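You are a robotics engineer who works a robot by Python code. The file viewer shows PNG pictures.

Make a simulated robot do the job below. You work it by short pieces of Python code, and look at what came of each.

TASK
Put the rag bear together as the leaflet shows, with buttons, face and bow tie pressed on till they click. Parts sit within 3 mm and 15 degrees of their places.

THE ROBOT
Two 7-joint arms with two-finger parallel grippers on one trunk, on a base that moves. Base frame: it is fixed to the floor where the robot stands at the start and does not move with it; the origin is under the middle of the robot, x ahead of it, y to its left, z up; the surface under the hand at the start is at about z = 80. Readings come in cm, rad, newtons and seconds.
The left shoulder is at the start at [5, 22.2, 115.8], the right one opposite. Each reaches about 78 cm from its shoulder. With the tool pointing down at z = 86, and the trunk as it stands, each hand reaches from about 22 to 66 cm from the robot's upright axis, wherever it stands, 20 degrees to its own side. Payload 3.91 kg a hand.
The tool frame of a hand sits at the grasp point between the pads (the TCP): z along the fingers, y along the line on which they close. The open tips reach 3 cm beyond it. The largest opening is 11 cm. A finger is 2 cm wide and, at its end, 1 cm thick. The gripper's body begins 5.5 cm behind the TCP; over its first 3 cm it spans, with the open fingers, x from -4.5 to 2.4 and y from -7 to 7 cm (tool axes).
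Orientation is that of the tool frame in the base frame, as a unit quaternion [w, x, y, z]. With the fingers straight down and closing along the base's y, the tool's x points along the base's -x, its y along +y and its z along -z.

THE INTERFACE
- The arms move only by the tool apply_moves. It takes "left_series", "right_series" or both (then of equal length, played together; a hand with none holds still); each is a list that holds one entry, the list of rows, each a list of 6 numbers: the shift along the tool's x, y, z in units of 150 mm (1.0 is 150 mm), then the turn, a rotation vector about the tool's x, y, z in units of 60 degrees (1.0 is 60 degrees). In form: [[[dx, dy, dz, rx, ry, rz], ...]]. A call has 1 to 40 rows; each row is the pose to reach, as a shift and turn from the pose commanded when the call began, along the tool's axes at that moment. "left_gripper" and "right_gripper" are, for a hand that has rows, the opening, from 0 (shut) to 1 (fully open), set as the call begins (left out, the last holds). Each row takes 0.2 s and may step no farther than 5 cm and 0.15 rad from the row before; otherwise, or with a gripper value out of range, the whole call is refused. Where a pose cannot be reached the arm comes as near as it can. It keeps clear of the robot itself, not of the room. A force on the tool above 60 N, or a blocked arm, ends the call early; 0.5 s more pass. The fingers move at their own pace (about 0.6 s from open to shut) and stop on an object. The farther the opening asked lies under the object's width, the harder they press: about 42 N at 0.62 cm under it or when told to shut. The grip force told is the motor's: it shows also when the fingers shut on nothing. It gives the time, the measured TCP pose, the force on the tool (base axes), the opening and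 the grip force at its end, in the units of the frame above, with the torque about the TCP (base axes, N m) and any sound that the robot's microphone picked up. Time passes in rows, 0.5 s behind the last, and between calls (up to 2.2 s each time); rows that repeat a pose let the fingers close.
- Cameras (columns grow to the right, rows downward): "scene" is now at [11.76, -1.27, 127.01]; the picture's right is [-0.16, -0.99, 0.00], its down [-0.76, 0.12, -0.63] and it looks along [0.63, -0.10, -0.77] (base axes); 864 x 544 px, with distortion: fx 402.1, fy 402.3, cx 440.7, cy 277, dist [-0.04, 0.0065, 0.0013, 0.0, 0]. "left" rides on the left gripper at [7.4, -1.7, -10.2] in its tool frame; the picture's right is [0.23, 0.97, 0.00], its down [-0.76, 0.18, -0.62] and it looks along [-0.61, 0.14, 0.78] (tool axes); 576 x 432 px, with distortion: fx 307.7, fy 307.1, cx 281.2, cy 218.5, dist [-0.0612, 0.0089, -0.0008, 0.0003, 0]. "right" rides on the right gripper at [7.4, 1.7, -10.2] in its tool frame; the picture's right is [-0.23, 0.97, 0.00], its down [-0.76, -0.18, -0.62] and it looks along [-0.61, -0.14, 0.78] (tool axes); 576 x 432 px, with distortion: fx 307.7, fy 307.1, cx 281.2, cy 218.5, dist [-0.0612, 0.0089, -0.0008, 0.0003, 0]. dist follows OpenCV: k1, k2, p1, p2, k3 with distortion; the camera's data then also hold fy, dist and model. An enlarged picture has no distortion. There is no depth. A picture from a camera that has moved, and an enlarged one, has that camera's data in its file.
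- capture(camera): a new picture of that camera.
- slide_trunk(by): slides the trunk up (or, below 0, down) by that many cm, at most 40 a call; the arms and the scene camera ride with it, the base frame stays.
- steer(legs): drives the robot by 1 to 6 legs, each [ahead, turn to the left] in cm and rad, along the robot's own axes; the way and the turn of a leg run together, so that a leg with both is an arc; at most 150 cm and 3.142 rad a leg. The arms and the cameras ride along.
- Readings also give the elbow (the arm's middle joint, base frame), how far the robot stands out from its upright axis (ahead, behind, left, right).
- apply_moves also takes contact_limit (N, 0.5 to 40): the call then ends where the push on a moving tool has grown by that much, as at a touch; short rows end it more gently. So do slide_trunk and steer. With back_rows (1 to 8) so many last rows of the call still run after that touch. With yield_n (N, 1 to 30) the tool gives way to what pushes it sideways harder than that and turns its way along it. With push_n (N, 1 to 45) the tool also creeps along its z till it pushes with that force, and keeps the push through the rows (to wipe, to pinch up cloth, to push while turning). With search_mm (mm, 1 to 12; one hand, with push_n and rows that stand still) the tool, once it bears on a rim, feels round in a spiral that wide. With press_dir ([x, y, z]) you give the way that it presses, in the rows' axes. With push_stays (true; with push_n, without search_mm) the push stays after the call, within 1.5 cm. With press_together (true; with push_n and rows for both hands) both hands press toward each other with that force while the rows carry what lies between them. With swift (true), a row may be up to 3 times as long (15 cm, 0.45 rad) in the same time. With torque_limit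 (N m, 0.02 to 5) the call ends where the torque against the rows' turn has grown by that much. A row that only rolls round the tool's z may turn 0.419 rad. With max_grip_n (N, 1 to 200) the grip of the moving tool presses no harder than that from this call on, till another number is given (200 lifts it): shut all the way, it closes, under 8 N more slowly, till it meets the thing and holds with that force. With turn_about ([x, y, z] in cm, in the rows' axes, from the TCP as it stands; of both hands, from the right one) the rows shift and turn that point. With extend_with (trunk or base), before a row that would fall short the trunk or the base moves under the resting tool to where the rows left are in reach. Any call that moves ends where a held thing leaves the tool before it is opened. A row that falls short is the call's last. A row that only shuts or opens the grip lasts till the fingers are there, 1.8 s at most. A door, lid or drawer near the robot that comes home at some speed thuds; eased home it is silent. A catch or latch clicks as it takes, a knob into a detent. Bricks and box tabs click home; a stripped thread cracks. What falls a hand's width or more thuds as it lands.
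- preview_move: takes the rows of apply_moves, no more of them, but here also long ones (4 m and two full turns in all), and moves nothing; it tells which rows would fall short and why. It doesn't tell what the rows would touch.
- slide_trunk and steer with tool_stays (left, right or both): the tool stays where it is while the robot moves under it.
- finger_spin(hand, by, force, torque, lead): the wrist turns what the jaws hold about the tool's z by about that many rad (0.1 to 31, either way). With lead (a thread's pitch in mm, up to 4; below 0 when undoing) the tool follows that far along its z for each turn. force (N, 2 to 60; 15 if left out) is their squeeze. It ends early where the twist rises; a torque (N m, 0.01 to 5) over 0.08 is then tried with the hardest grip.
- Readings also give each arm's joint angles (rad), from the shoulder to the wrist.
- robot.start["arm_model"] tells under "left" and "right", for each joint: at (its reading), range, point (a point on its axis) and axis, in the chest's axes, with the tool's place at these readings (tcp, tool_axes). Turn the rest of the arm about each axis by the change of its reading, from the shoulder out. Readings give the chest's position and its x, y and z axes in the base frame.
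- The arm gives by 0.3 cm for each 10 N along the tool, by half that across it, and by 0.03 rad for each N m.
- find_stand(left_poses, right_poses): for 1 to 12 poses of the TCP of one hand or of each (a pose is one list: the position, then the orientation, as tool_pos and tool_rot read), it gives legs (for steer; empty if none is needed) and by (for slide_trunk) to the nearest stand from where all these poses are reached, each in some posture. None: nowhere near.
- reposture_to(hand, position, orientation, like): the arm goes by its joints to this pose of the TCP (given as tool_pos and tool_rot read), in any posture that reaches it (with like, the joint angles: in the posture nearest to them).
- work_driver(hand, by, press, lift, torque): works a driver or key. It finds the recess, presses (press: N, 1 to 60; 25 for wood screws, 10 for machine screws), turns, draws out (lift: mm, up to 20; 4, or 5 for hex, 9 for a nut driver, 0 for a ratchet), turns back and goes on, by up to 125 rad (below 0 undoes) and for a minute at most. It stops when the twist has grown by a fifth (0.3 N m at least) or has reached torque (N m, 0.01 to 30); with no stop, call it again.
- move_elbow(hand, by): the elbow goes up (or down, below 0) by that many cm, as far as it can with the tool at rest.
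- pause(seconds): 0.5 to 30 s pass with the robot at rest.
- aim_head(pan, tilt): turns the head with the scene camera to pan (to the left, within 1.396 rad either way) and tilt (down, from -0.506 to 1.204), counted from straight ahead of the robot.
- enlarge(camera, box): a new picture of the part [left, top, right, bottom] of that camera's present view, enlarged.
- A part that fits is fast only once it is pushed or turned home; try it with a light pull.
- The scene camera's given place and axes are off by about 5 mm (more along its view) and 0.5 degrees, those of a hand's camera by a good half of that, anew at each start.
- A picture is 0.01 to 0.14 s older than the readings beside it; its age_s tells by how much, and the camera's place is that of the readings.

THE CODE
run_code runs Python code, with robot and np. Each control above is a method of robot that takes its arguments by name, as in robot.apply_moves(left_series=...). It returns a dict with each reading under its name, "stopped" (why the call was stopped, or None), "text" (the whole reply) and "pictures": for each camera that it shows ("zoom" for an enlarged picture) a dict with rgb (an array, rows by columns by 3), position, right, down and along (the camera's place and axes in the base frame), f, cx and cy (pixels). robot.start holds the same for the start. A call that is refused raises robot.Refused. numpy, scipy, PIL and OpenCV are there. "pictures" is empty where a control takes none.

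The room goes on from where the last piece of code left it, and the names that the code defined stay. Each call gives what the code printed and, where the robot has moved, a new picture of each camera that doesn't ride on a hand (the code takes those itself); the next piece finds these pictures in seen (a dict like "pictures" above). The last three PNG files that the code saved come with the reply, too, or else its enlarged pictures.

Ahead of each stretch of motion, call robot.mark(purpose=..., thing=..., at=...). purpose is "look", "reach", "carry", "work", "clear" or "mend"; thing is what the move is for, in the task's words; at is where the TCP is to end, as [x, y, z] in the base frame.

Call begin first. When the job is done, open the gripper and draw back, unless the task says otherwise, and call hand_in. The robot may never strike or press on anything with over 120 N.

Request:
begin()

```text
The code runs in /workdir/runs/start0.
time_s: 0.0
left_tool_pos: [32.83, 9.22, 109.39]
left_tool_rot: [0.0, 0.0, 1.0, 0.0]
left_ft_force: [0.3, 0.6, 1.0]
left_moment: [0.02, 0.01, -0.02]
left_grip_width: 10.98
left_finger_force: 0.1
left_joint angles: [1.871, 0.606, -1.438, 2.075, 1.937, -1.709, 1.513]
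left_elbow: [29.19, 37.3, 123.89]
right_tool_pos: [37.84, -14.11, 113.51]
right_tool_rot: [0.0, 0.001, 1.0, -0.001]
right_ft_force: [-0.4, 0.9, -0.2]
right_moment: [0.0, 0.0, 0.01]
right_grip_width: 11.0
right_finger_force: 0.1
right_joint angles: [2.051, 0.702, -1.58, 1.88, -1.126, 1.742, -1.925]
right_elbow: [26.34, -39.83, 126.79]
trunk travel left (down, up): [-40.0, 8.2]
robot x, y, heading: [-0.21, 0.35, 0.004]
stands out: [42.3, 29.3, 43.6, 45.7]
chest position: [0.0, 0.02, 115.74]
chest axes: [[1.0, 0.0, 0.0], [0.0, 1.0, 0.0], [0.0, 0.0, 1.0]]
head pan, tilt: [-0.162, 0.883]
at 0 s; pictures: scene
```

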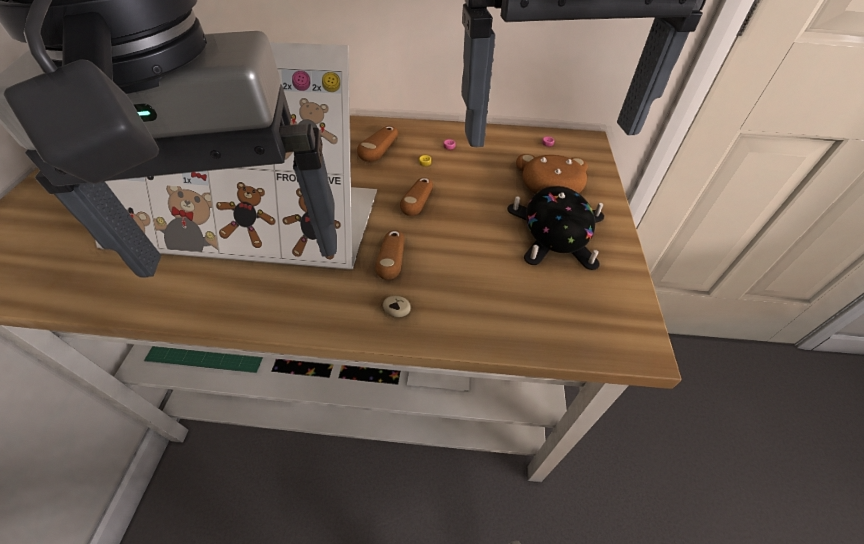

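```python
import numpy as np, cv2
from PIL import Image
print(robot.start.keys())
for k,v in robot.start.items():
    if k not in ('pictures','text'): print(k,v)
def save(p,name):
    Image.fromarray(p['rgb']).save(name)
r=robot.capture(camera='left'); print(r['text']); save(r['pictures']['left'],'l.png'); L0=r['pictures']['left']
r=robot.capture(camera='right'); save(r['pictures']['right'],'r.png'); R0=r['pictures']['right']
print({k:v for k,v in R0.items() if k!='rgb'})
r=robot.enlarge(camera='scene',box=[340,100,640,330]); save(r['pictures']['zoom'],'z.png'); print({k:v for k,v in r['pictures']['zoom'].items() if k!='rgb'}, r['pictures']['zoom']['rgb'].shape)
```

```text
dict_keys(['stopped', 'text', 'time_s', 'left_tool_pos', 'left_tool_rot', 'left_ft_force', 'left_moment', 'left_grip_width', 'left_finger_force', 'left_joint angles', 'left_elbow', 'right_tool_pos', 'right_tool_rot', 'right_ft_force', 'right_moment', 'right_grip_width', 'right_finger_force', 'right_joint angles', 'right_elbow', 'trunk travel left (down, up)', 'robot x, y, heading', 'stands out', 'chest position', 'chest axes', 'head pan, tilt', 'pictures', 'arm_model'])
stopped None
time_s 0.0
left_tool_pos [32.83, 9.22, 109.39]
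left_tool_rot [0.0, 0.0, 1.0, 0.0]
left_ft_force [0.3, 0.6, 1.0]
left_moment [0.02, 0.01, -0.02]
left_grip_width 10.98
left_finger_force 0.1
left_joint angles [1.871, 0.606, -1.438, 2.075, 1.937, -1.709, 1.513]
left_elbow [29.19, 37.3, 123.89]
right_tool_pos [37.84, -14.11, 113.51]
right_tool_rot [0.0, 0.001, 1.0, -0.001]
right_ft_force [-0.4, 0.9, -0.2]
right_moment [0.0, 0.0, 0.01]
right_grip_width 11.0
right_finger_force 0.1
right_joint angles [2.051, 0.702, -1.58, 1.88, -1.126, 1.742, -1.925]
right_elbow [26.34, -39.83, 126.79]
trunk travel left (down, up) [-40.0, 8.2]
robot x, y, heading [-0.21, 0.35, 0.004]
stands out [42.3, 29.3, 43.6, 45.7]
chest position [0.0, 0.02, 115.74]
chest axes [[1.0, 0.0, 0.0], [0.0, 1.0, 0.0], [0.0, 0.0, 1.0]]
head pan, tilt [-0.162, 0.883]
arm_model {'left': {'at': [1.87117, 0.60493, -1.43798, 2.07589, 1.93749, -1.70938, 1.51337], 'range': [[-1.15192, 2.96706], [-0.40143, 2.56563], [-2.56563, 2.56563], [0.03491, 2.51327], [-2.86234, 2.86234], [-2.00713, 2.00713], [-3.00197, 3.00197]], 'point': [[5.0, 15.78, 0.0], [5.0, 22.22, 0.0], [12.01, 27.3, 2.17], [29.38, 37.52, 7.83], [31.76, 28.61, 9.82], [32.87, 9.25, 12.54], [32.87, 9.25, 7.04]], 'axis': [[0.0, -1.0, 0.0], [-0.2959, 0.0, 0.9552], [-0.7857, -0.5687, -0.2434], [0.3653, -0.1089, -0.9245], [-0.0568, 0.9887, -0.1389], [-0.9984, -0.0573, 0.0002], [0.0001, 0.0008, 1.0]], 'slides': [False, False, False, False, False, False, False], 'tcp': [32.87, 9.24, -6.46], 'tool_axes': [[-1.0, 0.0001, 0.0001], [0.0001, 1.0, -0.0008], [-0.0001, -0.0008, -1.0]]}, 'right': {'at': [2.05111, 0.7011, -1.57865, 1.87955, -1.12574, 1.74166, -1.9258], 'range': [[-1.15192, 2.96706], [-0.40143, 2.56563], [-2.56563, 2.56563], [0.03491, 2.51327], [-2.86234, 2.86234], [-2.00713, 2.00713], [-3.00197, 3.00197]], 'point':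 [[5.0, -15.78, 0.0], [5.0, -22.22, 0.0], [11.05, -27.98, 3.15], [26.32, -39.89, 11.09], [31.12, -32.14, 13.5], [37.83, -14.05, 16.83], [37.83, -14.05, 11.33]], 'axis': [[0.0, -1.0, 0.0], [0.462, 0.0, -0.8869], [0.6777, -0.645, 0.353], [-0.4575, 0.006, 0.8892], [0.3426, 0.924, 0.17], [-0.9376, 0.3477, -0.0005], [0.0005, -0.0002, -1.0]], 'slides': [False, False, False, False, False, False, False], 'tcp': [37.84, -14.05, -2.17], 'tool_axes': [[-1.0, 0.0002, -0.0005], [0.0002, 1.0, -0.0002], [0.0005, -0.0002, -1.0]]}}
taken
{'position': array([ 30.4 , -12.25, 123.62]), 'right': array([ 0.2278,  0.9737, -0.0014]), 'down': array([ 0.7614, -0.1772,  0.6236]), 'along': array([ 0.607 , -0.1432, -0.7817]), 'f': 307.7, 'cx': 281.2, 'cy': 218.5, 'fy': 307.1, 'dist': array([-0.0612,  0.0089, -0.0008,  0.0003,  0.    ]), 'model': 'radial', 'age_s': 0.073}
{'position': array([ 11.76,  -1.27, 127.01]), 'right': array([-0.1617, -0.9868,  0.    ]), 'down': array([-0.7627,  0.125 , -0.6345]), 'along': array([ 0.6262, -0.1026, -0.7729]), 'f': 935.8, 'cx': 314.3, 'cy': 419.7, 'age_s': 0.074} (544, 864, 3)
at 0 s; pictures: l.png, r.png, z.png
```

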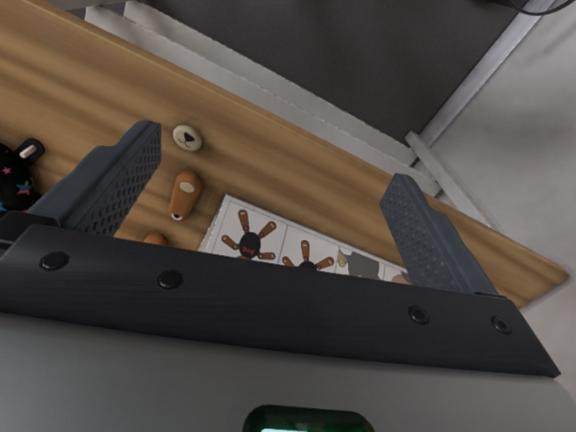

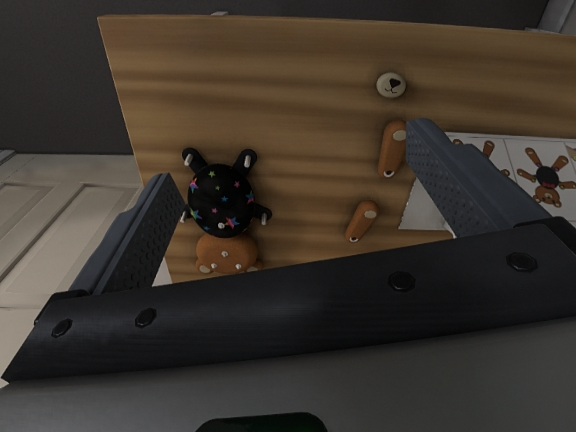

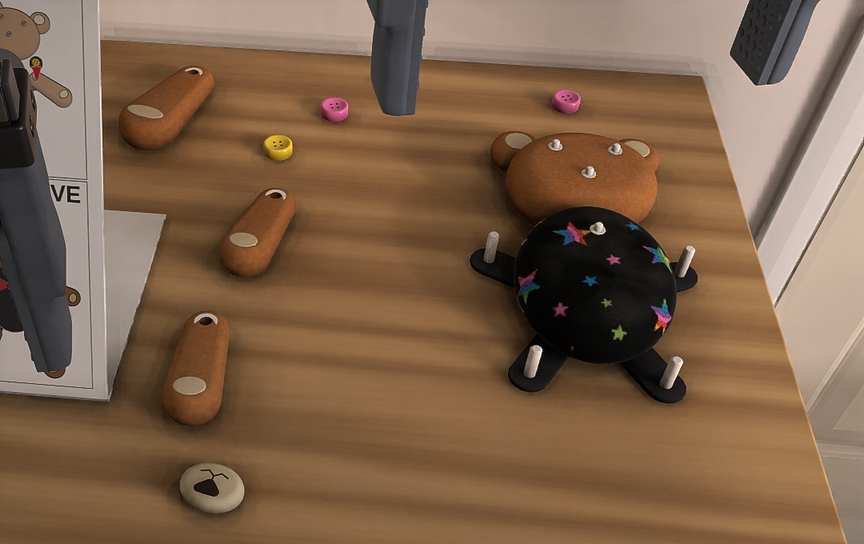

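```python
from scipy.spatial.transform import Rotation as Rot
def ray(p,u,v):
    f=p['f']; fy=p.get('fy',f)
    K=np.array([[f,0,p['cx']],[0,fy,p['cy']],[0,0,1.]])
    d=np.array(p.get('dist',np.zeros(5)),float)
    x,y=cv2.undistortPointsIter(np.array([[[u,v]]],float),K,d,None,None,(3,50,1e-9))[0,0]
    r=x*np.array(p['right'])+y*np.array(p['down'])+np.array(p['along'])
    return np.array(p['position'],float), r/np.linalg.norm(r)
def onz(p,u,v,z):
    o,d=ray(p,u,v); return o+d*(z-o[2])/d[2]
def proj(p,X):
    X=np.atleast_2d(np.array(X,float))-np.array(p['position'])
    c=np.stack([X@p['right'],X@p['down'],X@p['along']],1)
    f=p['f']; fy=p.get('fy',f)
    K=np.array([[f,0,p['cx']],[0,fy,p['cy']],[0,0,1.]])
    d=np.array(p.get('dist',np.zeros(5)),float)
    return cv2.projectPoints(c,np.zeros(3),np.zeros(3),K,d)[0][:,0]
def tri(obs):
    A=np.zeros((3,3));b=np.zeros(3);rs=[]
    for p,u,v in obs:
        o,d=ray(p,u,v);M=np.eye(3)-np.outer(d,d);A+=M;b+=M@o;rs.append((o,M))
    X=np.linalg.solve(A,b)
    return X,[round(float(np.linalg.norm(M@(X-o))),3) for o,M in rs]
np.set_printoptions(precision=2,suppress=True)
S0=robot.start['pictures']['scene']
print('muzzle',tri([(S0,396,305),(R0,391,85),(L0,187,137)]))
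print('corner',tri([(S0,680,378),(R0,98,16)]))
for n,(u,v) in dict(fr=(680,378),br=(606,126),fl=(0,313),bl=(352,117),lf_r=(353,268),lf_l=(100,247),leaf_back=(376,189),body=(560,220)).items(): print(n,onz(S0,u,v,80))
for n,(u,v) in dict(fl=(570,275)).items(): print(n,onz(L0,u,v,80))
r=robot.enlarge(camera='scene',box=[80,30,380,280]); save(r['pictures']['zoom'],'z.png')
```

```text
muzzle (array([44.49, -0.63, 81.71]), [0.238, 0.196, 0.118])
corner (array([ 28.29, -34.39,  80.77]), [0.091, 0.091])
fr [ 28.59 -34.84  80.  ]
br [ 86.9  -50.93  80.  ]
fl [53.69 57.38 80.  ]
bl [99.65  4.8  80.  ]
lf_r [53.82  5.56 80.  ]
lf_l [65.44 47.26 80.  ]
leaf_back [72.59  0.9  80.  ]
body [ 59.06 -29.82  80.  ]
fl [57.22 75.78 80.  ]
at 0 s; pictures: z.png
```

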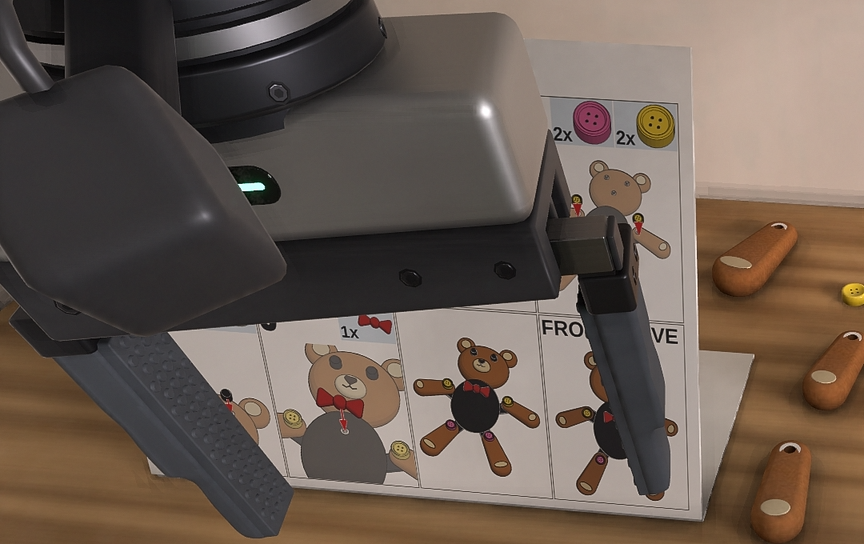

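```python
state=dict(robot.start)
def upd(r):
    global state
    for k,v in r.items():
        if k not in('pictures',): state[k]=v
    return r
def q2R(q): return Rot.from_quat([q[1],q[2],q[3],q[0]])
def R2q(R):
    q=R.as_quat(); return [float(q[3]),float(q[0]),float(q[1]),float(q[2])]
def pose(h): return np.array(state[h+'_tool_pos'],float), q2R(state[h+'_tool_rot'])
DOWN=q2R([0,0,1,0])
def Rz(deg): return Rot.from_euler('z',deg,degrees=True)
def path_rows(h,wps,step=3.5,astep=0.12,ease=True,start=None):
    """wps: list of (pos,Rot); returns list of poses, smooth spaced"""
    p0,R0_=pose(h) if start is None else start
    P=[p0]+[np.array(w[0],float) for w in wps]; Rs=[R0_]+[w[1] for w in wps]
    seg=[max(np.linalg.norm(P[i+1]-P[i])/step,(Rs[i].inv()*Rs[i+1]).magnitude()/astep,1e-6) for i in range(len(wps))]
    out=[]
    for i,s in enumerate(seg):
        n=int(np.ceil(s))
        for k in range(1,n+1):
            t=k/n
            out.append((P[i]+t*(P[i+1]-P[i]), Rs[i]*Rot.from_rotvec(t*(Rs[i].inv()*Rs[i+1]).as_rotvec())))
    return out
def to_rows(h,poses,start=None):
    p0,R0_=pose(h) if start is None else start
    return [[float(x) for x in np.r_[R0_.inv().apply(p-p0)/15.,(R0_.inv()*R).as_rotvec()/(np.pi/3)]] for p,R in poses]
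def brief(r):
    ks=['time_s','stopped']+[h+k for h in('left','right') for k in('_tool_pos','_tool_rot','_ft_force','_moment','_grip_width','_finger_force')]
    print({k:r.get(k) for k in ks})
    extra=[l for l in r['text'].split('\n') if not any(l.startswith(x) for x in('time_s','left_','right_','trunk travel','robot x','stands out','chest','head pan'))]
    print(extra)
def move(h,wps,grip=None,step=3.5,astep=0.12,hold=0,quiet=False,**kw):
    ps=path_rows(h,wps,step,astep); ps+= [ps[-1]]*hold
    a={h+'_series':[to_rows(h,ps)]}
    if grip is not None: a[h+'_gripper']=grip
    r=upd(robot.apply_moves(**a,**kw))
    if not quiet: brief(r)
    return r
def prev(h,wps,**kw):
    ps=path_rows(h,wps,**kw)
    r=robot.preview_move(**{h+'_series':[to_rows(h,ps)]}); print(r['text']); return r
prev('left',[([24,40,106],DOWN)])
robot.mark(purpose='look',thing='leaflet',at=[24,40,106])
r=move('left',[([24,40,106],DOWN)])
print(r['text'])
```

```text
every row is in reach
{'time_s': 2.5, 'stopped': None, 'left_tool_pos': [23.73, 40.27, 105.9], 'left_tool_rot': [0.0, 0.001, 1.0, -0.002], 'left_ft_force': [-0.3, 0.4, -0.2], 'left_moment': [0.0, -0.02, 0.03], 'left_grip_width': 10.98, 'left_finger_force': 0.0, 'right_tool_pos': [37.84, -14.12, 113.53], 'right_tool_rot': [0.0, 0.001, 1.0, -0.001], 'right_ft_force': [-0.7, 0.3, 1.2], 'right_moment': [0.04, 0.03, 0.03], 'right_grip_width': 11.0, 'right_finger_force': 0.1}
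["left joints allow a turn about the tool's z of: [3.491, -2.443]"]
time_s: 2.5
left_tool_pos: [23.73, 40.27, 105.9]
left_tool_rot: [0.0, 0.001, 1.0, -0.002]
left_ft_force: [-0.3, 0.4, -0.2]
left_moment: [0.0, -0.02, 0.03]
left_grip_width: 10.98
left_finger_force: 0.0
left_joint angles: [1.742, 1.834, -1.323, 2.295, 1.822, -1.904, 0.497]
left_elbow: [-0.78, 51.46, 114.72]
right_tool_pos: [37.84, -14.12, 113.53]
right_tool_rot: [0.0, 0.001, 1.0, -0.001]
right_ft_force: [-0.7, 0.3, 1.2]
right_moment: [0.04, 0.03, 0.03]
right_grip_width: 11.0
right_finger_force: 0.1
right_joint angles: [2.058, 0.698, -1.574, 1.871, -1.119, 1.749, -1.929]
right_elbow: [26.62, -39.69, 126.9]
left joints allow a turn about the tool's z of: [3.491, -2.443]
trunk travel left (down, up): [-40.0, 8.2]
robot x, y, heading: [-0.21, 0.35, 0.004]
stands out: [42.3, 29.3, 57.6, 45.6]
chest position: [0.04, 0.04, 115.37]
chest axes: [[1.0, 0.0, 0.0], [0.0, 1.0, 0.0001], [0.0, -0.0001, 1.0]]
head pan, tilt: [-0.162, 0.883]
at 2 s; pictures: scene
```

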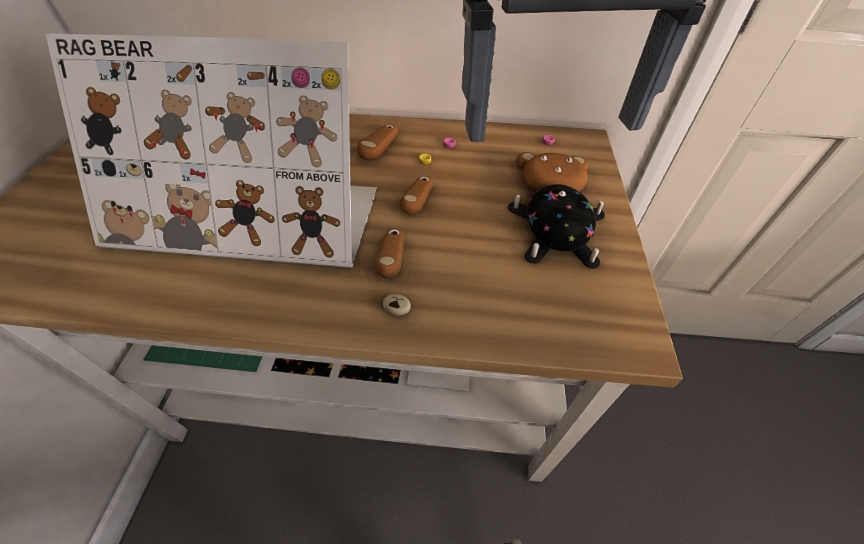

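```python
S1=seen['scene']
r=robot.enlarge(camera='scene',box=[50,50,210,170]); save(r['pictures']['zoom'],'z1.png')
r=robot.enlarge(camera='scene',box=[190,55,360,175]); save(r['pictures']['zoom'],'z2.png')
r=robot.enlarge(camera='scene',box=[70,150,230,260]); save(r['pictures']['zoom'],'z3.png')
```

```text
at 2 s; pictures: z1.png, z2.png, z3.png
```

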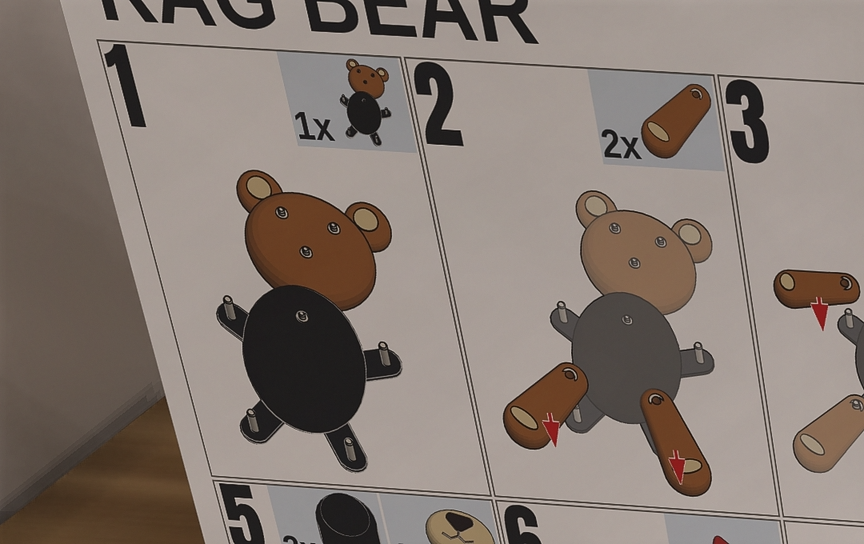

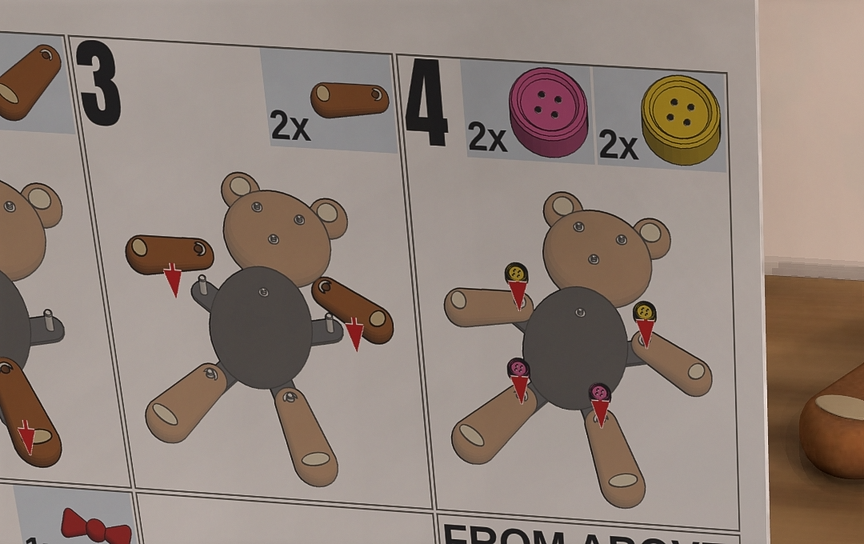

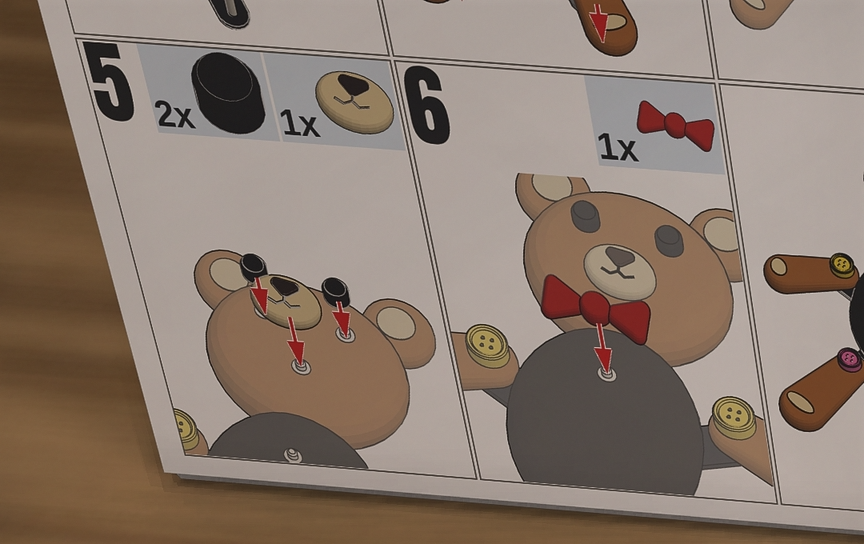

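```python
r=robot.enlarge(camera='scene',box=[205,165,355,265]); save(r['pictures']['zoom'],'z1.png')
r=robot.enlarge(camera='scene',box=[345,100,500,200]); save(r['pictures']['zoom'],'z2.png')
r=robot.enlarge(camera='scene',box=[470,125,650,275]); save(r['pictures']['zoom'],'z3.png')
```

```text
at 2 s; pictures: z1.png, z2.png, z3.png
```

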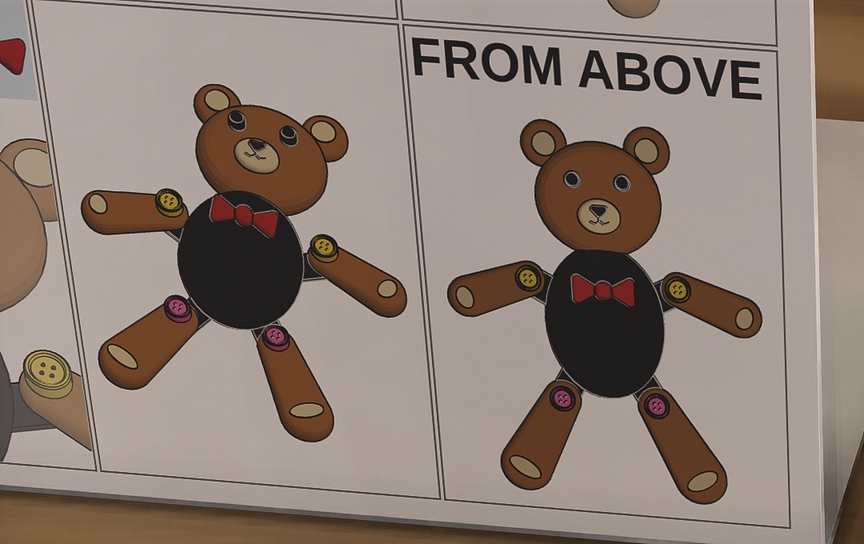

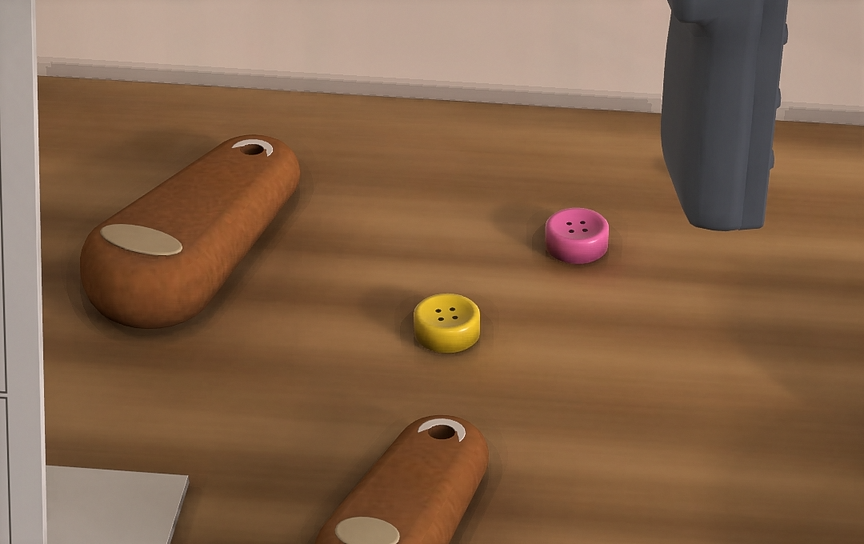

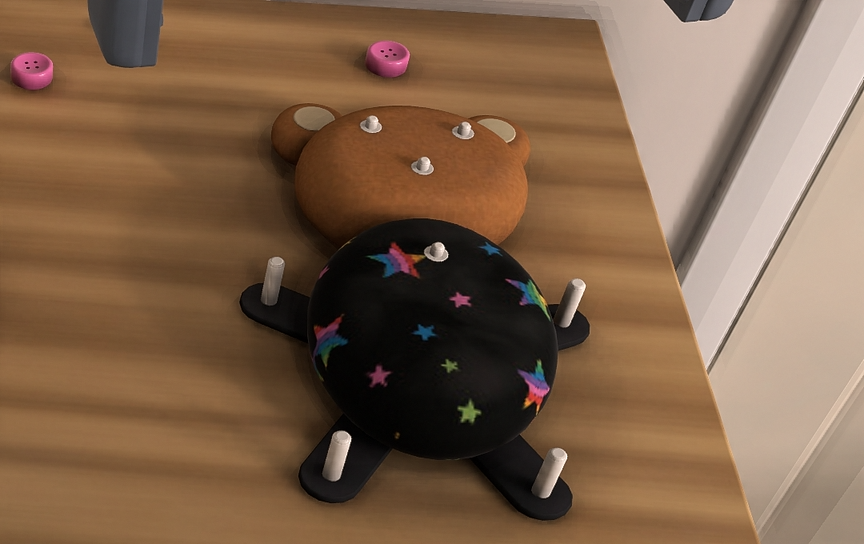

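```python
TH=np.radians(-15.0)
U=np.array([np.cos(TH),np.sin(TH),0]);V=np.array([-np.sin(TH),np.cos(TH),0])
def uv(X): return np.array([X@U,X@V,X[2]])
for n,(u,v,z) in dict(fr=(682,377,80),fl=(0,311,80),br=(606,125,80),bl=(352,116,80),legR_foot=(538,481,0),legL_foot=(181,441,0),leg_far=(378,143,81.5),arm=(417,194,81.3),leg_near=(391,253,81.5),yel=(425,158,80.5),pink1=(450,143,80.5),pink2=(549,139,80.5),muz=(396,304,81),body=(560,215,83),lf_r=(353,266,80),lf_l=(96,247,80),lf_back=(376,188,80),base=(513,541,20),wall=(700,338,0)).items():
    X=onz(S1,u,v,z); print(n,X,uv(X))
for z in (10,15,20,25,30,40):
    print(z,uv(onz(S1,545,452,z)),uv(onz(S1,165,413,z)))
r=robot.enlarge(camera='scene',box=[0,100,140,260]); save(r['pictures']['zoom'],'z1.png')
r=robot.enlarge(camera='scene',box=[100,320,640,544]); save(r['pictures']['zoom'],'z2.png')
r=robot.capture(camera='left'); save(r['pictures']['left'],'z3.png')
for P in ([82,-3,83],[80,-38,82]):
  print(robot.find_stand(right_poses=[P+[0,0,1,0],[50,-25,86,0,0,1,0]])['text'])
```

```text
fr [ 28.53 -34.91  80.  ] [ 36.6  -26.34  80.  ]
fl [53.76 57.09 80.  ] [37.15 69.06 80.  ]
br [ 86.68 -50.73  80.  ] [ 96.86 -26.56  80.  ]
bl [99.4   4.72 80.  ] [94.79 30.28 80.  ]
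legR_foot [ 34.36 -33.58   0.  ] [ 41.88 -23.54   0.  ]
legL_foot [62.58 72.05  0.  ] [41.8  85.79  0.  ]
leg_far [84.87 -0.46 81.5 ] [82.1  21.52 81.5 ]
arm [67.82 -6.25 81.3 ] [67.13 11.52 81.3 ]
leg_near [54.24 -0.55 81.5 ] [52.54 13.5  81.5 ]
yel [79.59 -9.27 80.5 ] [79.28 11.65 80.5 ]
pink1 [ 84.04 -15.08  80.5 ] [85.08  7.19 80.5 ]
pink2 [ 82.32 -35.8   80.5 ] [ 88.78 -13.28  80.5 ]
muz [44.95 -0.42 81.  ] [43.52 11.23 81.  ]
body [ 56.79 -28.21  83.  ] [ 62.16 -12.55  83.  ]
lf_r [53.89  5.48 80.  ] [50.64 19.24 80.  ]
lf_l [65.14 47.54 80.  ] [50.61 62.78 80.  ]
lf_back [72.4   0.85 80.  ] [69.71 19.56 80.  ]
base [ 19.66 -19.09  20.  ] [ 23.93 -13.35  20.  ]
wall [  70.39 -107.55    0.  ] [ 95.82 -85.66   0.  ]
10 [ 47.21 -23.83  10.  ] [46.63 88.09 10.  ]
15 [ 45.68 -22.74  15.  ] [45.14 84.39 15.  ]
20 [ 44.16 -21.64  20.  ] [43.64 80.69 20.  ]
25 [ 42.64 -20.54  25.  ] [42.14 76.99 25.  ]
30 [ 41.12 -19.44  30.  ] [40.64 73.29 30.  ]
40 [ 38.07 -17.24  40.  ] [37.65 65.89 40.  ]
legs: [[15.0, 0.0], [0.0, 1.047]]
by: 0.0
legs: [[15.0, 0.0], [0.0, 0.524]]
by: -20.0
at 2 s; pictures: scene, z1.png, z2.png, z3.png
```

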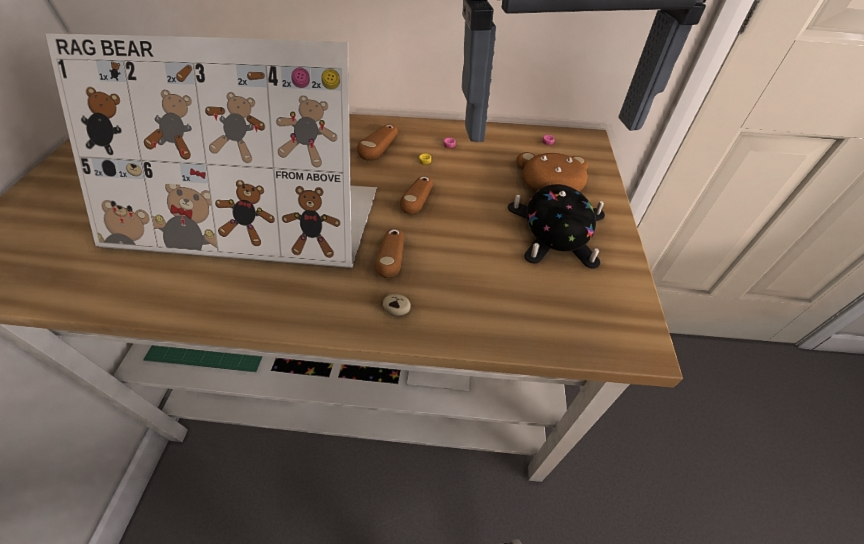

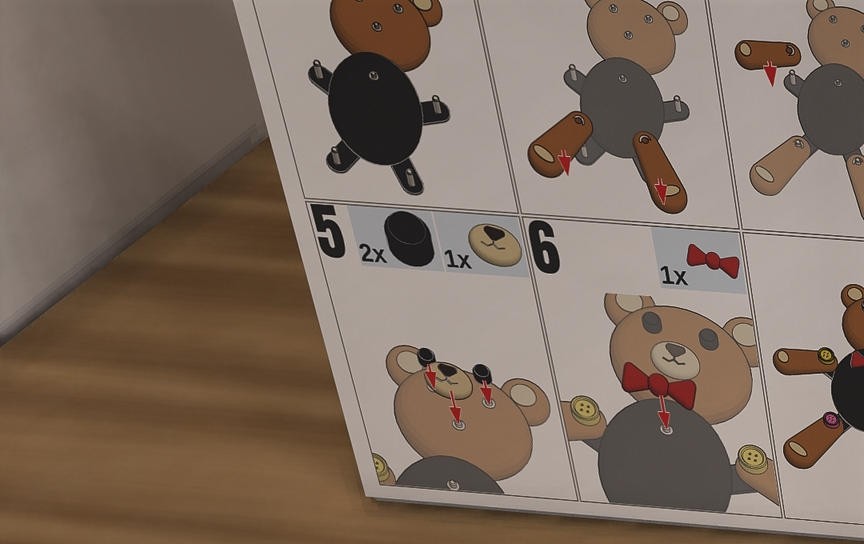

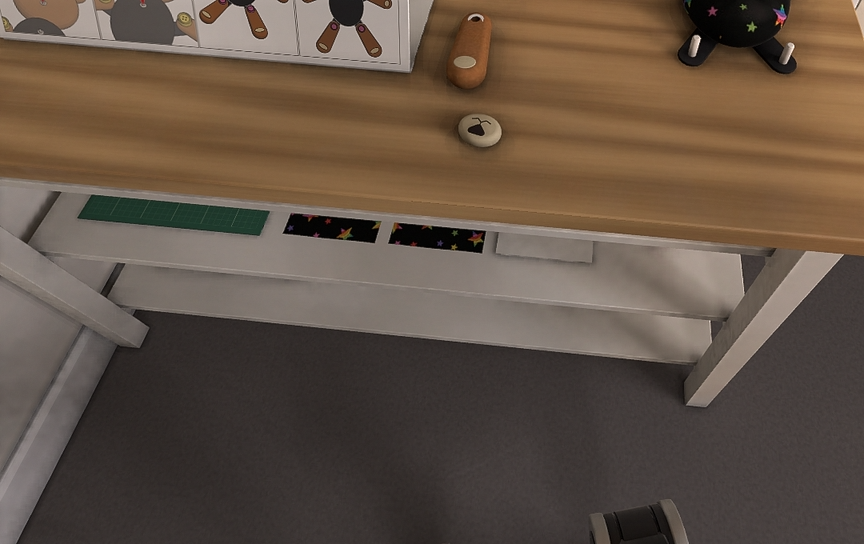

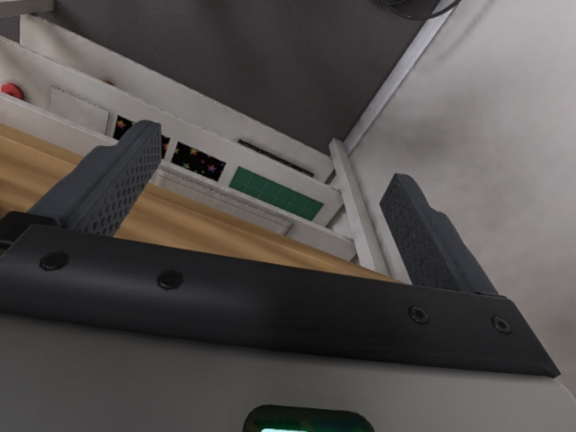

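```python
r=robot.enlarge(camera='left',box=[0,20,200,170]); save(r['pictures']['zoom'],'z1.png')
r=robot.enlarge(camera='left',box=[140,110,380,290]); save(r['pictures']['zoom'],'z2.png')
r=robot.enlarge(camera='left',box=[340,0,500,100]); save(r['pictures']['zoom'],'z3.png')
```

```text
at 2 s; pictures: z1.png, z2.png, z3.png
```

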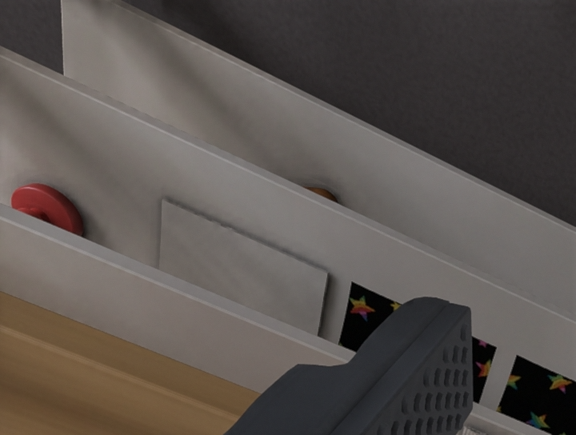

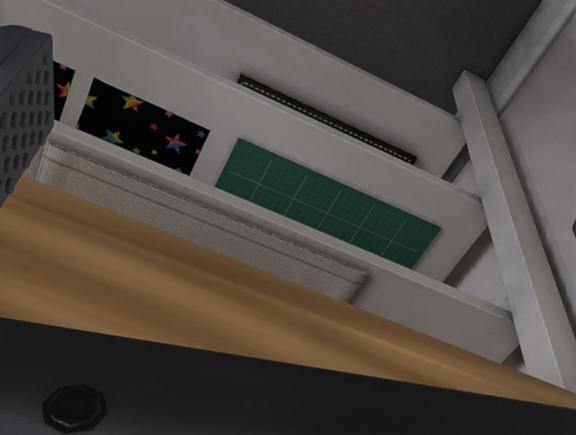

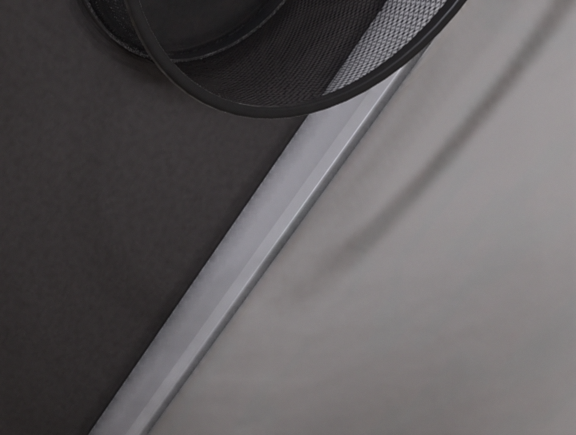

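```python
def Ry(d): return Rot.from_euler('y',d,degrees=True)
def Rx(d): return Rot.from_euler('x',d,degrees=True)
def onplane(p,u,v,n,c):
    o,d=ray(p,u,v); return o+d*(c-n@o)/(n@d)
print('leaf top R',uv(onplane(S1,349,43,V,19.3)),'L',uv(onplane(S1,46,34,V,62.8)))
Rt=Rz(42)*Ry(-30)*DOWN; Pt=[48,-14,111]
prev('right',[(Pt,Rt)])
robot.mark(purpose='look',thing='parts behind the leaflet',at=Pt)
r=move('right',[(Pt,Rt)])
r=robot.capture(camera='right'); R1=r['pictures']['right']; save(R1,'r.png')
```

```text
leaf top R [ 66.6   19.3  106.13] L [ 66.38  62.8  106.77]
every row is in reach
{'time_s': 4.7, 'stopped': None, 'left_tool_pos': [23.74, 40.22, 105.89], 'left_tool_rot': [0.0, 0.001, 1.0, -0.001], 'left_ft_force': [-1.3, -0.7, -0.8], 'left_moment': [0.02, 0.02, -0.01], 'left_grip_width': 10.98, 'left_finger_force': 0.1, 'right_tool_pos': [48.06, -13.86, 111.04], 'right_tool_rot': [0.241, -0.347, 0.901, 0.095], 'right_ft_force': [-0.7, -0.2, -0.1], 'right_moment': [-0.03, -0.06, 0.02], 'right_grip_width': 11.0, 'right_finger_force': 0.0}
["right joints allow a turn about the tool's z of: [5.76, -0.175]"]
at 5 s; pictures: scene, r.png
```

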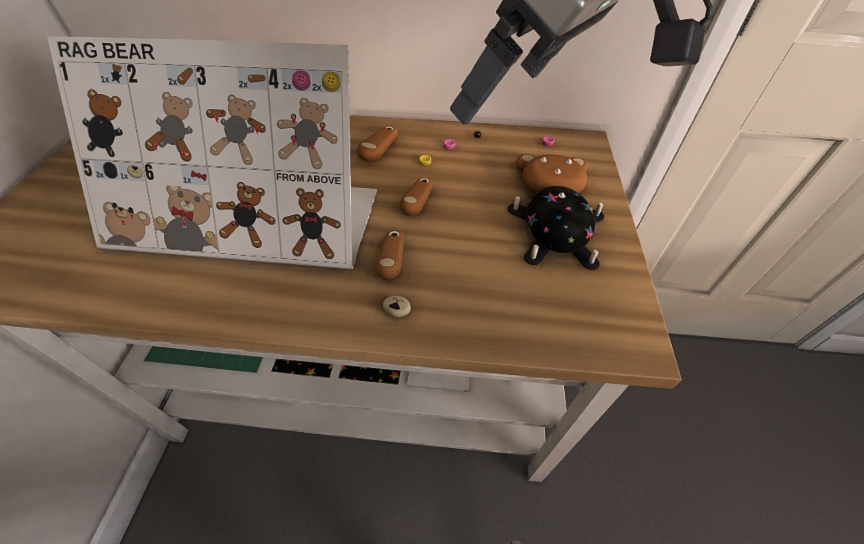

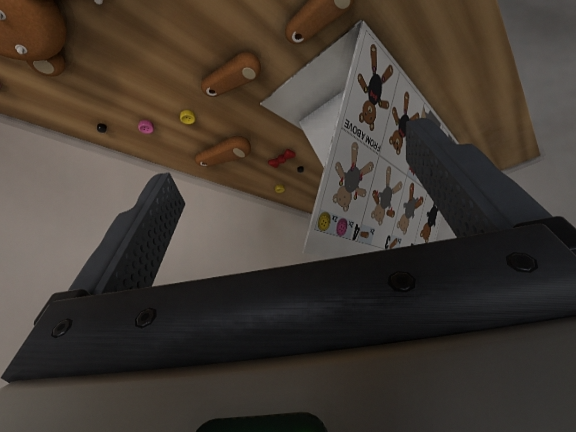

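```python
S2=seen['scene']
r=robot.enlarge(camera='right',box=[180,80,380,230]); Z1=r['pictures']['zoom']; Image.fromarray(Z1['rgb'][::-1,::-1]).resize((1152,864),Image.LANCZOS).save('z1.png')
for n,(u,v,z) in dict(eye1=(102,128,80.7),pink1=(146,127,80.5),yel=(187,117,80.5),legfar=(224,152,81.5),tie=(281,158,80.7),eye2=(300,169,80.7),yel2=(279,189,80.5),edge=(310,215,80),foot=(261,103,80),footf=(362,21,80),corner=(540,156,80),e2=(322,165,80)).items():
    X=onz(R1,u,v,z); print(n,X,uv(X))
print(tri([(R1,102,128),(S2,477,134)]),tri([(R1,146,127),(S2,450,144)]),tri([(R1,187,117),(S2,425,160)]))
```

```text
eye1 [ 85.63 -21.87  80.7 ] [88.38  1.04 80.7 ]
pink1 [ 83.14 -15.4   80.5 ] [84.29  6.64 80.5 ]
yel [78.26 -9.84 80.5 ] [78.14 10.75 80.5 ]
legfar [84.02 -1.25 81.5 ] [81.48 20.54 81.5 ]
tie [82.9  10.86 80.7 ] [77.26 31.94 80.7 ]
eye2 [85.16 17.17 80.7 ] [77.81 38.63 80.7 ]
yel2 [95.31 17.67 80.5 ] [87.49 41.73 80.5 ]
edge [108.13  36.59  80.  ] [94.97 63.33 80.  ]
foot [71.14  0.18 80.  ] [68.66 18.59 80.  ]
footf [52.99  5.23 80.  ] [49.83 18.76 80.  ]
corner [57.43 75.22 80.  ] [36.01 87.52 80.  ]
e2 [82.84 21.79 80.  ] [74.38 42.49 80.  ]
(array([ 87.34, -21.75,  79.9 ]), [0.413, 0.413]) (array([ 83.91, -15.2 ,  80.31]), [0.356, 0.356]) (array([79.43, -9.42, 80.01]), [0.446, 0.446])
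at 5 s; pictures: z1.png
```

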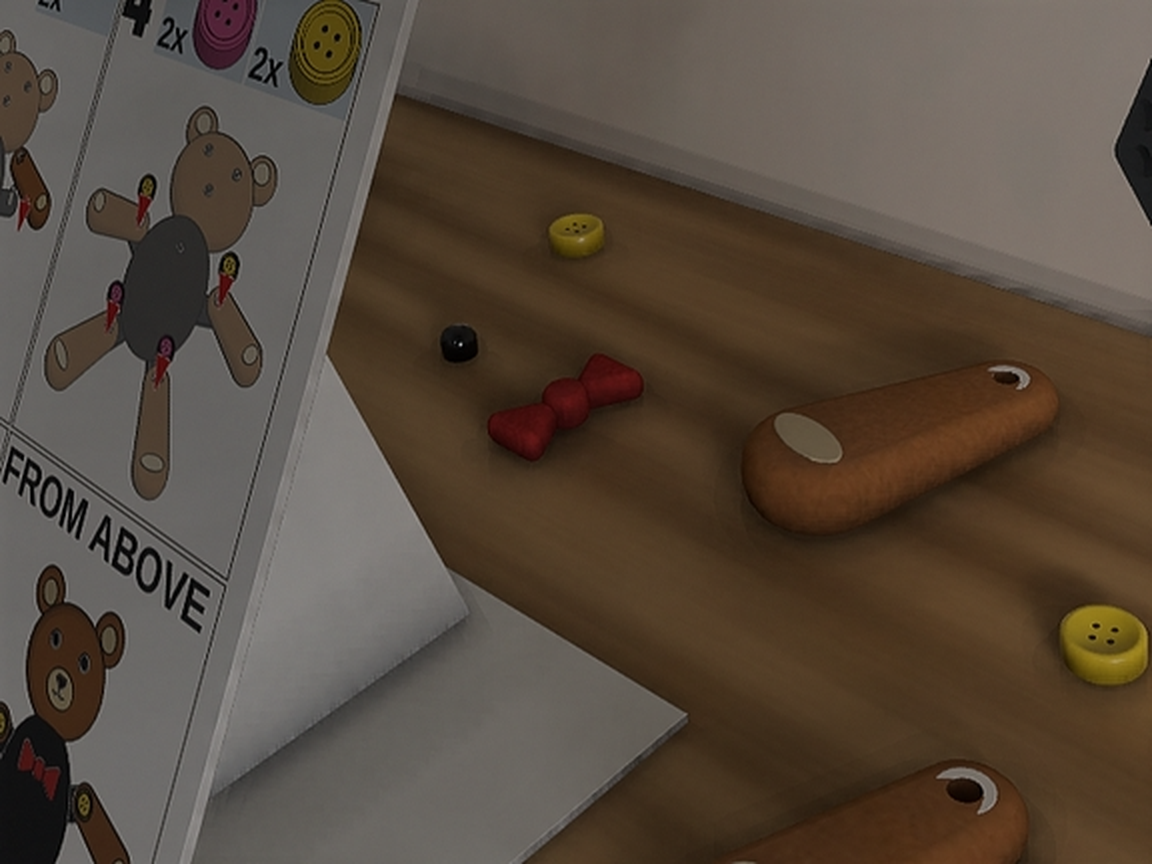

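```python
robot.mark(purpose='look',thing='floor beside the table',at=[48,-14,111])
r=upd(robot.aim_head(pan=0.7,tilt=1.2)); print(r['text'])
```

```text
time_s: 6.3
left_tool_pos: [23.82, 40.11, 105.88]
left_tool_rot: [0.0, 0.001, 1.0, 0.0]
left_ft_force: [-0.5, 0.1, -0.6]
left_moment: [-0.01, 0.0, -0.02]
left_grip_width: 10.98
left_finger_force: 0.0
left_joint angles: [1.763, 1.834, -1.354, 2.302, 1.81, -1.901, 0.501]
left_elbow: [-0.92, 51.71, 115.35]
right_tool_pos: [48.05, -13.87, 111.03]
right_tool_rot: [0.241, -0.347, 0.902, 0.094]
right_ft_force: [-0.4, 0.2, 0.0]
right_moment: [0.03, -0.03, -0.01]
right_grip_width: 11.0
right_finger_force: 0.1
right_joint angles: [1.827, 0.864, -1.496, 1.873, -1.482, 1.276, -2.827]
right_elbow: [25.07, -43.57, 121.27]
trunk travel left (down, up): [-40.0, 8.2]
robot x, y, heading: [-0.21, 0.35, 0.004]
stands out: [54.1, 29.3, 57.6, 49.8]
chest position: [-0.1, 0.02, 115.64]
chest axes: [[1.0, 0.0, 0.0], [0.0, 1.0, 0.0], [0.0, 0.0, 1.0]]
head pan, tilt: [0.7, 1.201]
at 6 s; pictures: scene
```

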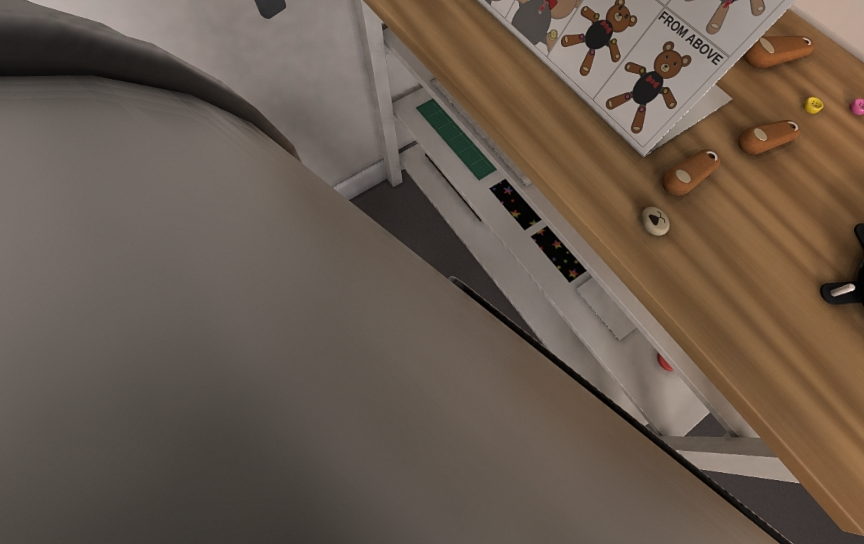

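```python
S3=seen['scene']
print(S3['position'],S1['position'])
for u,v in [(350,195),(452,275),(600,385),(700,465),(790,540)]:
    print(onz(S3,u,v,10))
for u,v in [(469,545),(530,545),(500,537)]:
    print([onz(S1,u,v,z) for z in (5,10,15,20)])
Lc=robot.capture(camera='left')['pictures']['left']
for u,v in [(410,20),(380,0),(450,5)]:
    print([uv(onz(Lc,u,v,z)) for z in (0,30)])
print('wall',uv(onz(Lc,440,20,0)))
```

```text
[  8.37   3.69 124.81] [ 11.77  -1.29 126.63]
[45.44 74.62 10.  ]
[45.24 30.25 10.  ]
[ 46.49 -22.41  10.  ]
[ 46.03 -54.21  10.  ]
[ 45.06 -80.6   10.  ]
[array([ 21.79, -10.25,   5.  ]), array([21.38, -9.89, 10.  ]), array([20.97, -9.52, 15.  ]), array([20.55, -9.15, 20.  ])]
[array([ 19.18, -25.65,   5.  ]), array([ 18.87, -24.65,  10.  ]), array([ 18.57, -23.65,  15.  ]), array([ 18.26, -22.65,  20.  ])]
[array([ 22.19, -18.51,   5.  ]), array([ 21.76, -17.8 ,  10.  ]), array([ 21.34, -17.1 ,  15.  ]), array([ 20.91, -16.39,  20.  ])]
[array([-5.12, 83.14,  0.  ]), array([-2.21, 72.36, 30.  ])]
[array([-4.69, 71.07,  0.  ]), array([-1.89, 63.41, 30.  ])]
[array([-14.8 ,  91.57,   0.  ]), array([-9.39, 78.62, 30.  ])]
wall [-10.05  91.79   0.  ]
at 6 s; pictures: none, as the robot has not moved
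```

```python
Rt=Rz(-125)*DOWN; Pt=[33,29,108]
prev('left',[(Pt,Rt)])
robot.mark(purpose='look',thing='base outline beside the table',at=Pt)
r=move('left',[(Pt,Rt)],astep=0.14)
L1=robot.capture(camera='left')['pictures']['left']; save(L1,'l.png')
print(state['stands out'],state['left_elbow'])
```

```text
every row is in reach
{'time_s': 9.8, 'stopped': None, 'left_tool_pos': [33.09, 28.7, 108.06], 'left_tool_rot': [-0.002, 0.886, 0.463, -0.003], 'left_ft_force': [0.0, 0.4, -0.2], 'left_moment': [-0.01, 0.0, 0.02], 'left_grip_width': 10.98, 'left_finger_force': 0.0, 'right_tool_pos': [48.06, -13.88, 111.02], 'right_tool_rot': [0.241, -0.347, 0.902, 0.094], 'right_ft_force': [0.3, 0.4, 0.5], 'right_moment': [0.01, -0.01, -0.02], 'right_grip_width': 11.0, 'right_finger_force': 0.2}
["left joints allow a turn about the tool's z of: [1.745, -4.189]"]
[54.1, 29.3, 56.4, 49.9] [15.82, 49.93, 118.53]
at 10 s; pictures: scene, l.png
```

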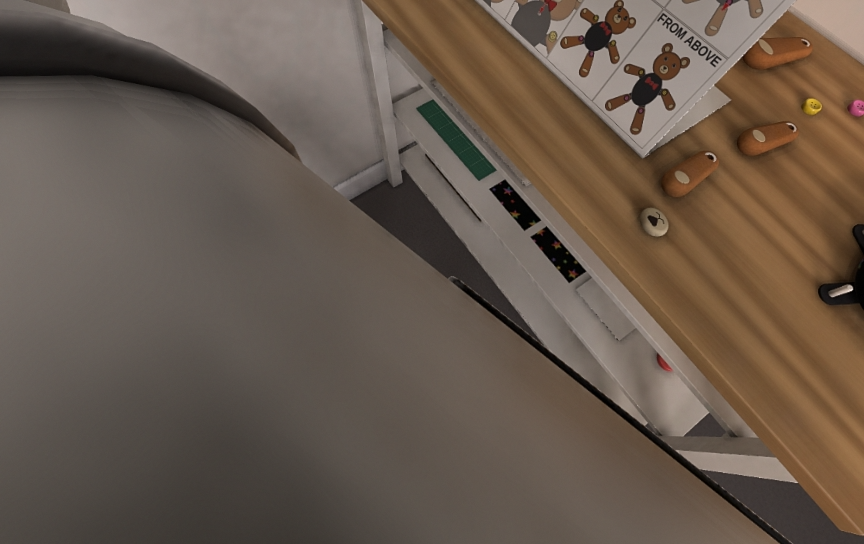

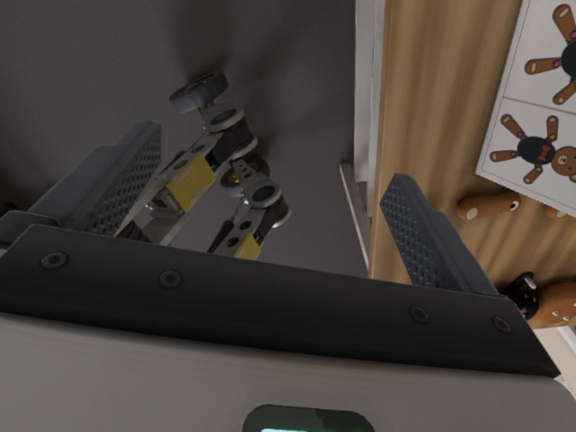

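```python
r=robot.enlarge(camera='left',box=[100,50,380,270]); ZB=r['pictures']['zoom']; Image.fromarray(np.clip(ZB['rgb']*1.8,0,255).astype('uint8')).resize((1152,864),Image.LANCZOS).save('z1.png')
for n,(u,v) in dict(wl_f=(226,77),wl_b=(170,97),wl_out=(195,80),wr_f=(268,165),wr=(244,173),wr_b=(220,180)).items(): print(n,onz(L1,u,v,12))
for z in (30,35,40,45): print(z,'kneeL',onz(L1,228,118,z),'kneeR in',onz(L1,264,193,z), 'kneeR out',onz(L1,283,212,z), onz(S1,469,545,z), onz(S1,530,545,z))
print(tri([(L1,272,200),(S1,500,560)]))
```

```text
wl_f [ 9.11 18.95 12.  ]
wl_b [-11.68  20.51  12.  ]
wl_out [-0.82 22.02 12.  ]
wr_f [  9.01 -16.06  12.  ]
wr [ -1.25 -15.83  12.  ]
wr_b [-11.71 -15.15  12.  ]
30 kneeL [ 8.87 11.39 30.  ] kneeR in [  8.02 -16.76  30.  ] kneeR out [ 11.07 -26.83  30.  ] [19.73 -8.41 30.  ] [ 17.65 -20.64  30.  ]
35 kneeL [10.41 12.77 35.  ] kneeR in [  9.61 -13.78  35.  ] kneeR out [ 12.49 -23.28  35.  ] [19.32 -8.04 35.  ] [ 17.35 -19.64  35.  ]
40 kneeL [11.96 14.16 40.  ] kneeR in [ 11.21 -10.8   40.  ] kneeR out [ 13.91 -19.73  40.  ] [18.91 -7.67 40.  ] [ 17.05 -18.64  40.  ]
45 kneeL [13.51 15.54 45.  ] kneeR in [12.8  -7.82 45.  ] kneeR out [ 15.33 -16.18  45.  ] [18.49 -7.31 45.  ] [ 16.74 -17.64  45.  ]
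(array([ 14.73, -11.47,  45.07]), [0.937, 0.937])
at 10 s; pictures: z1.png
```

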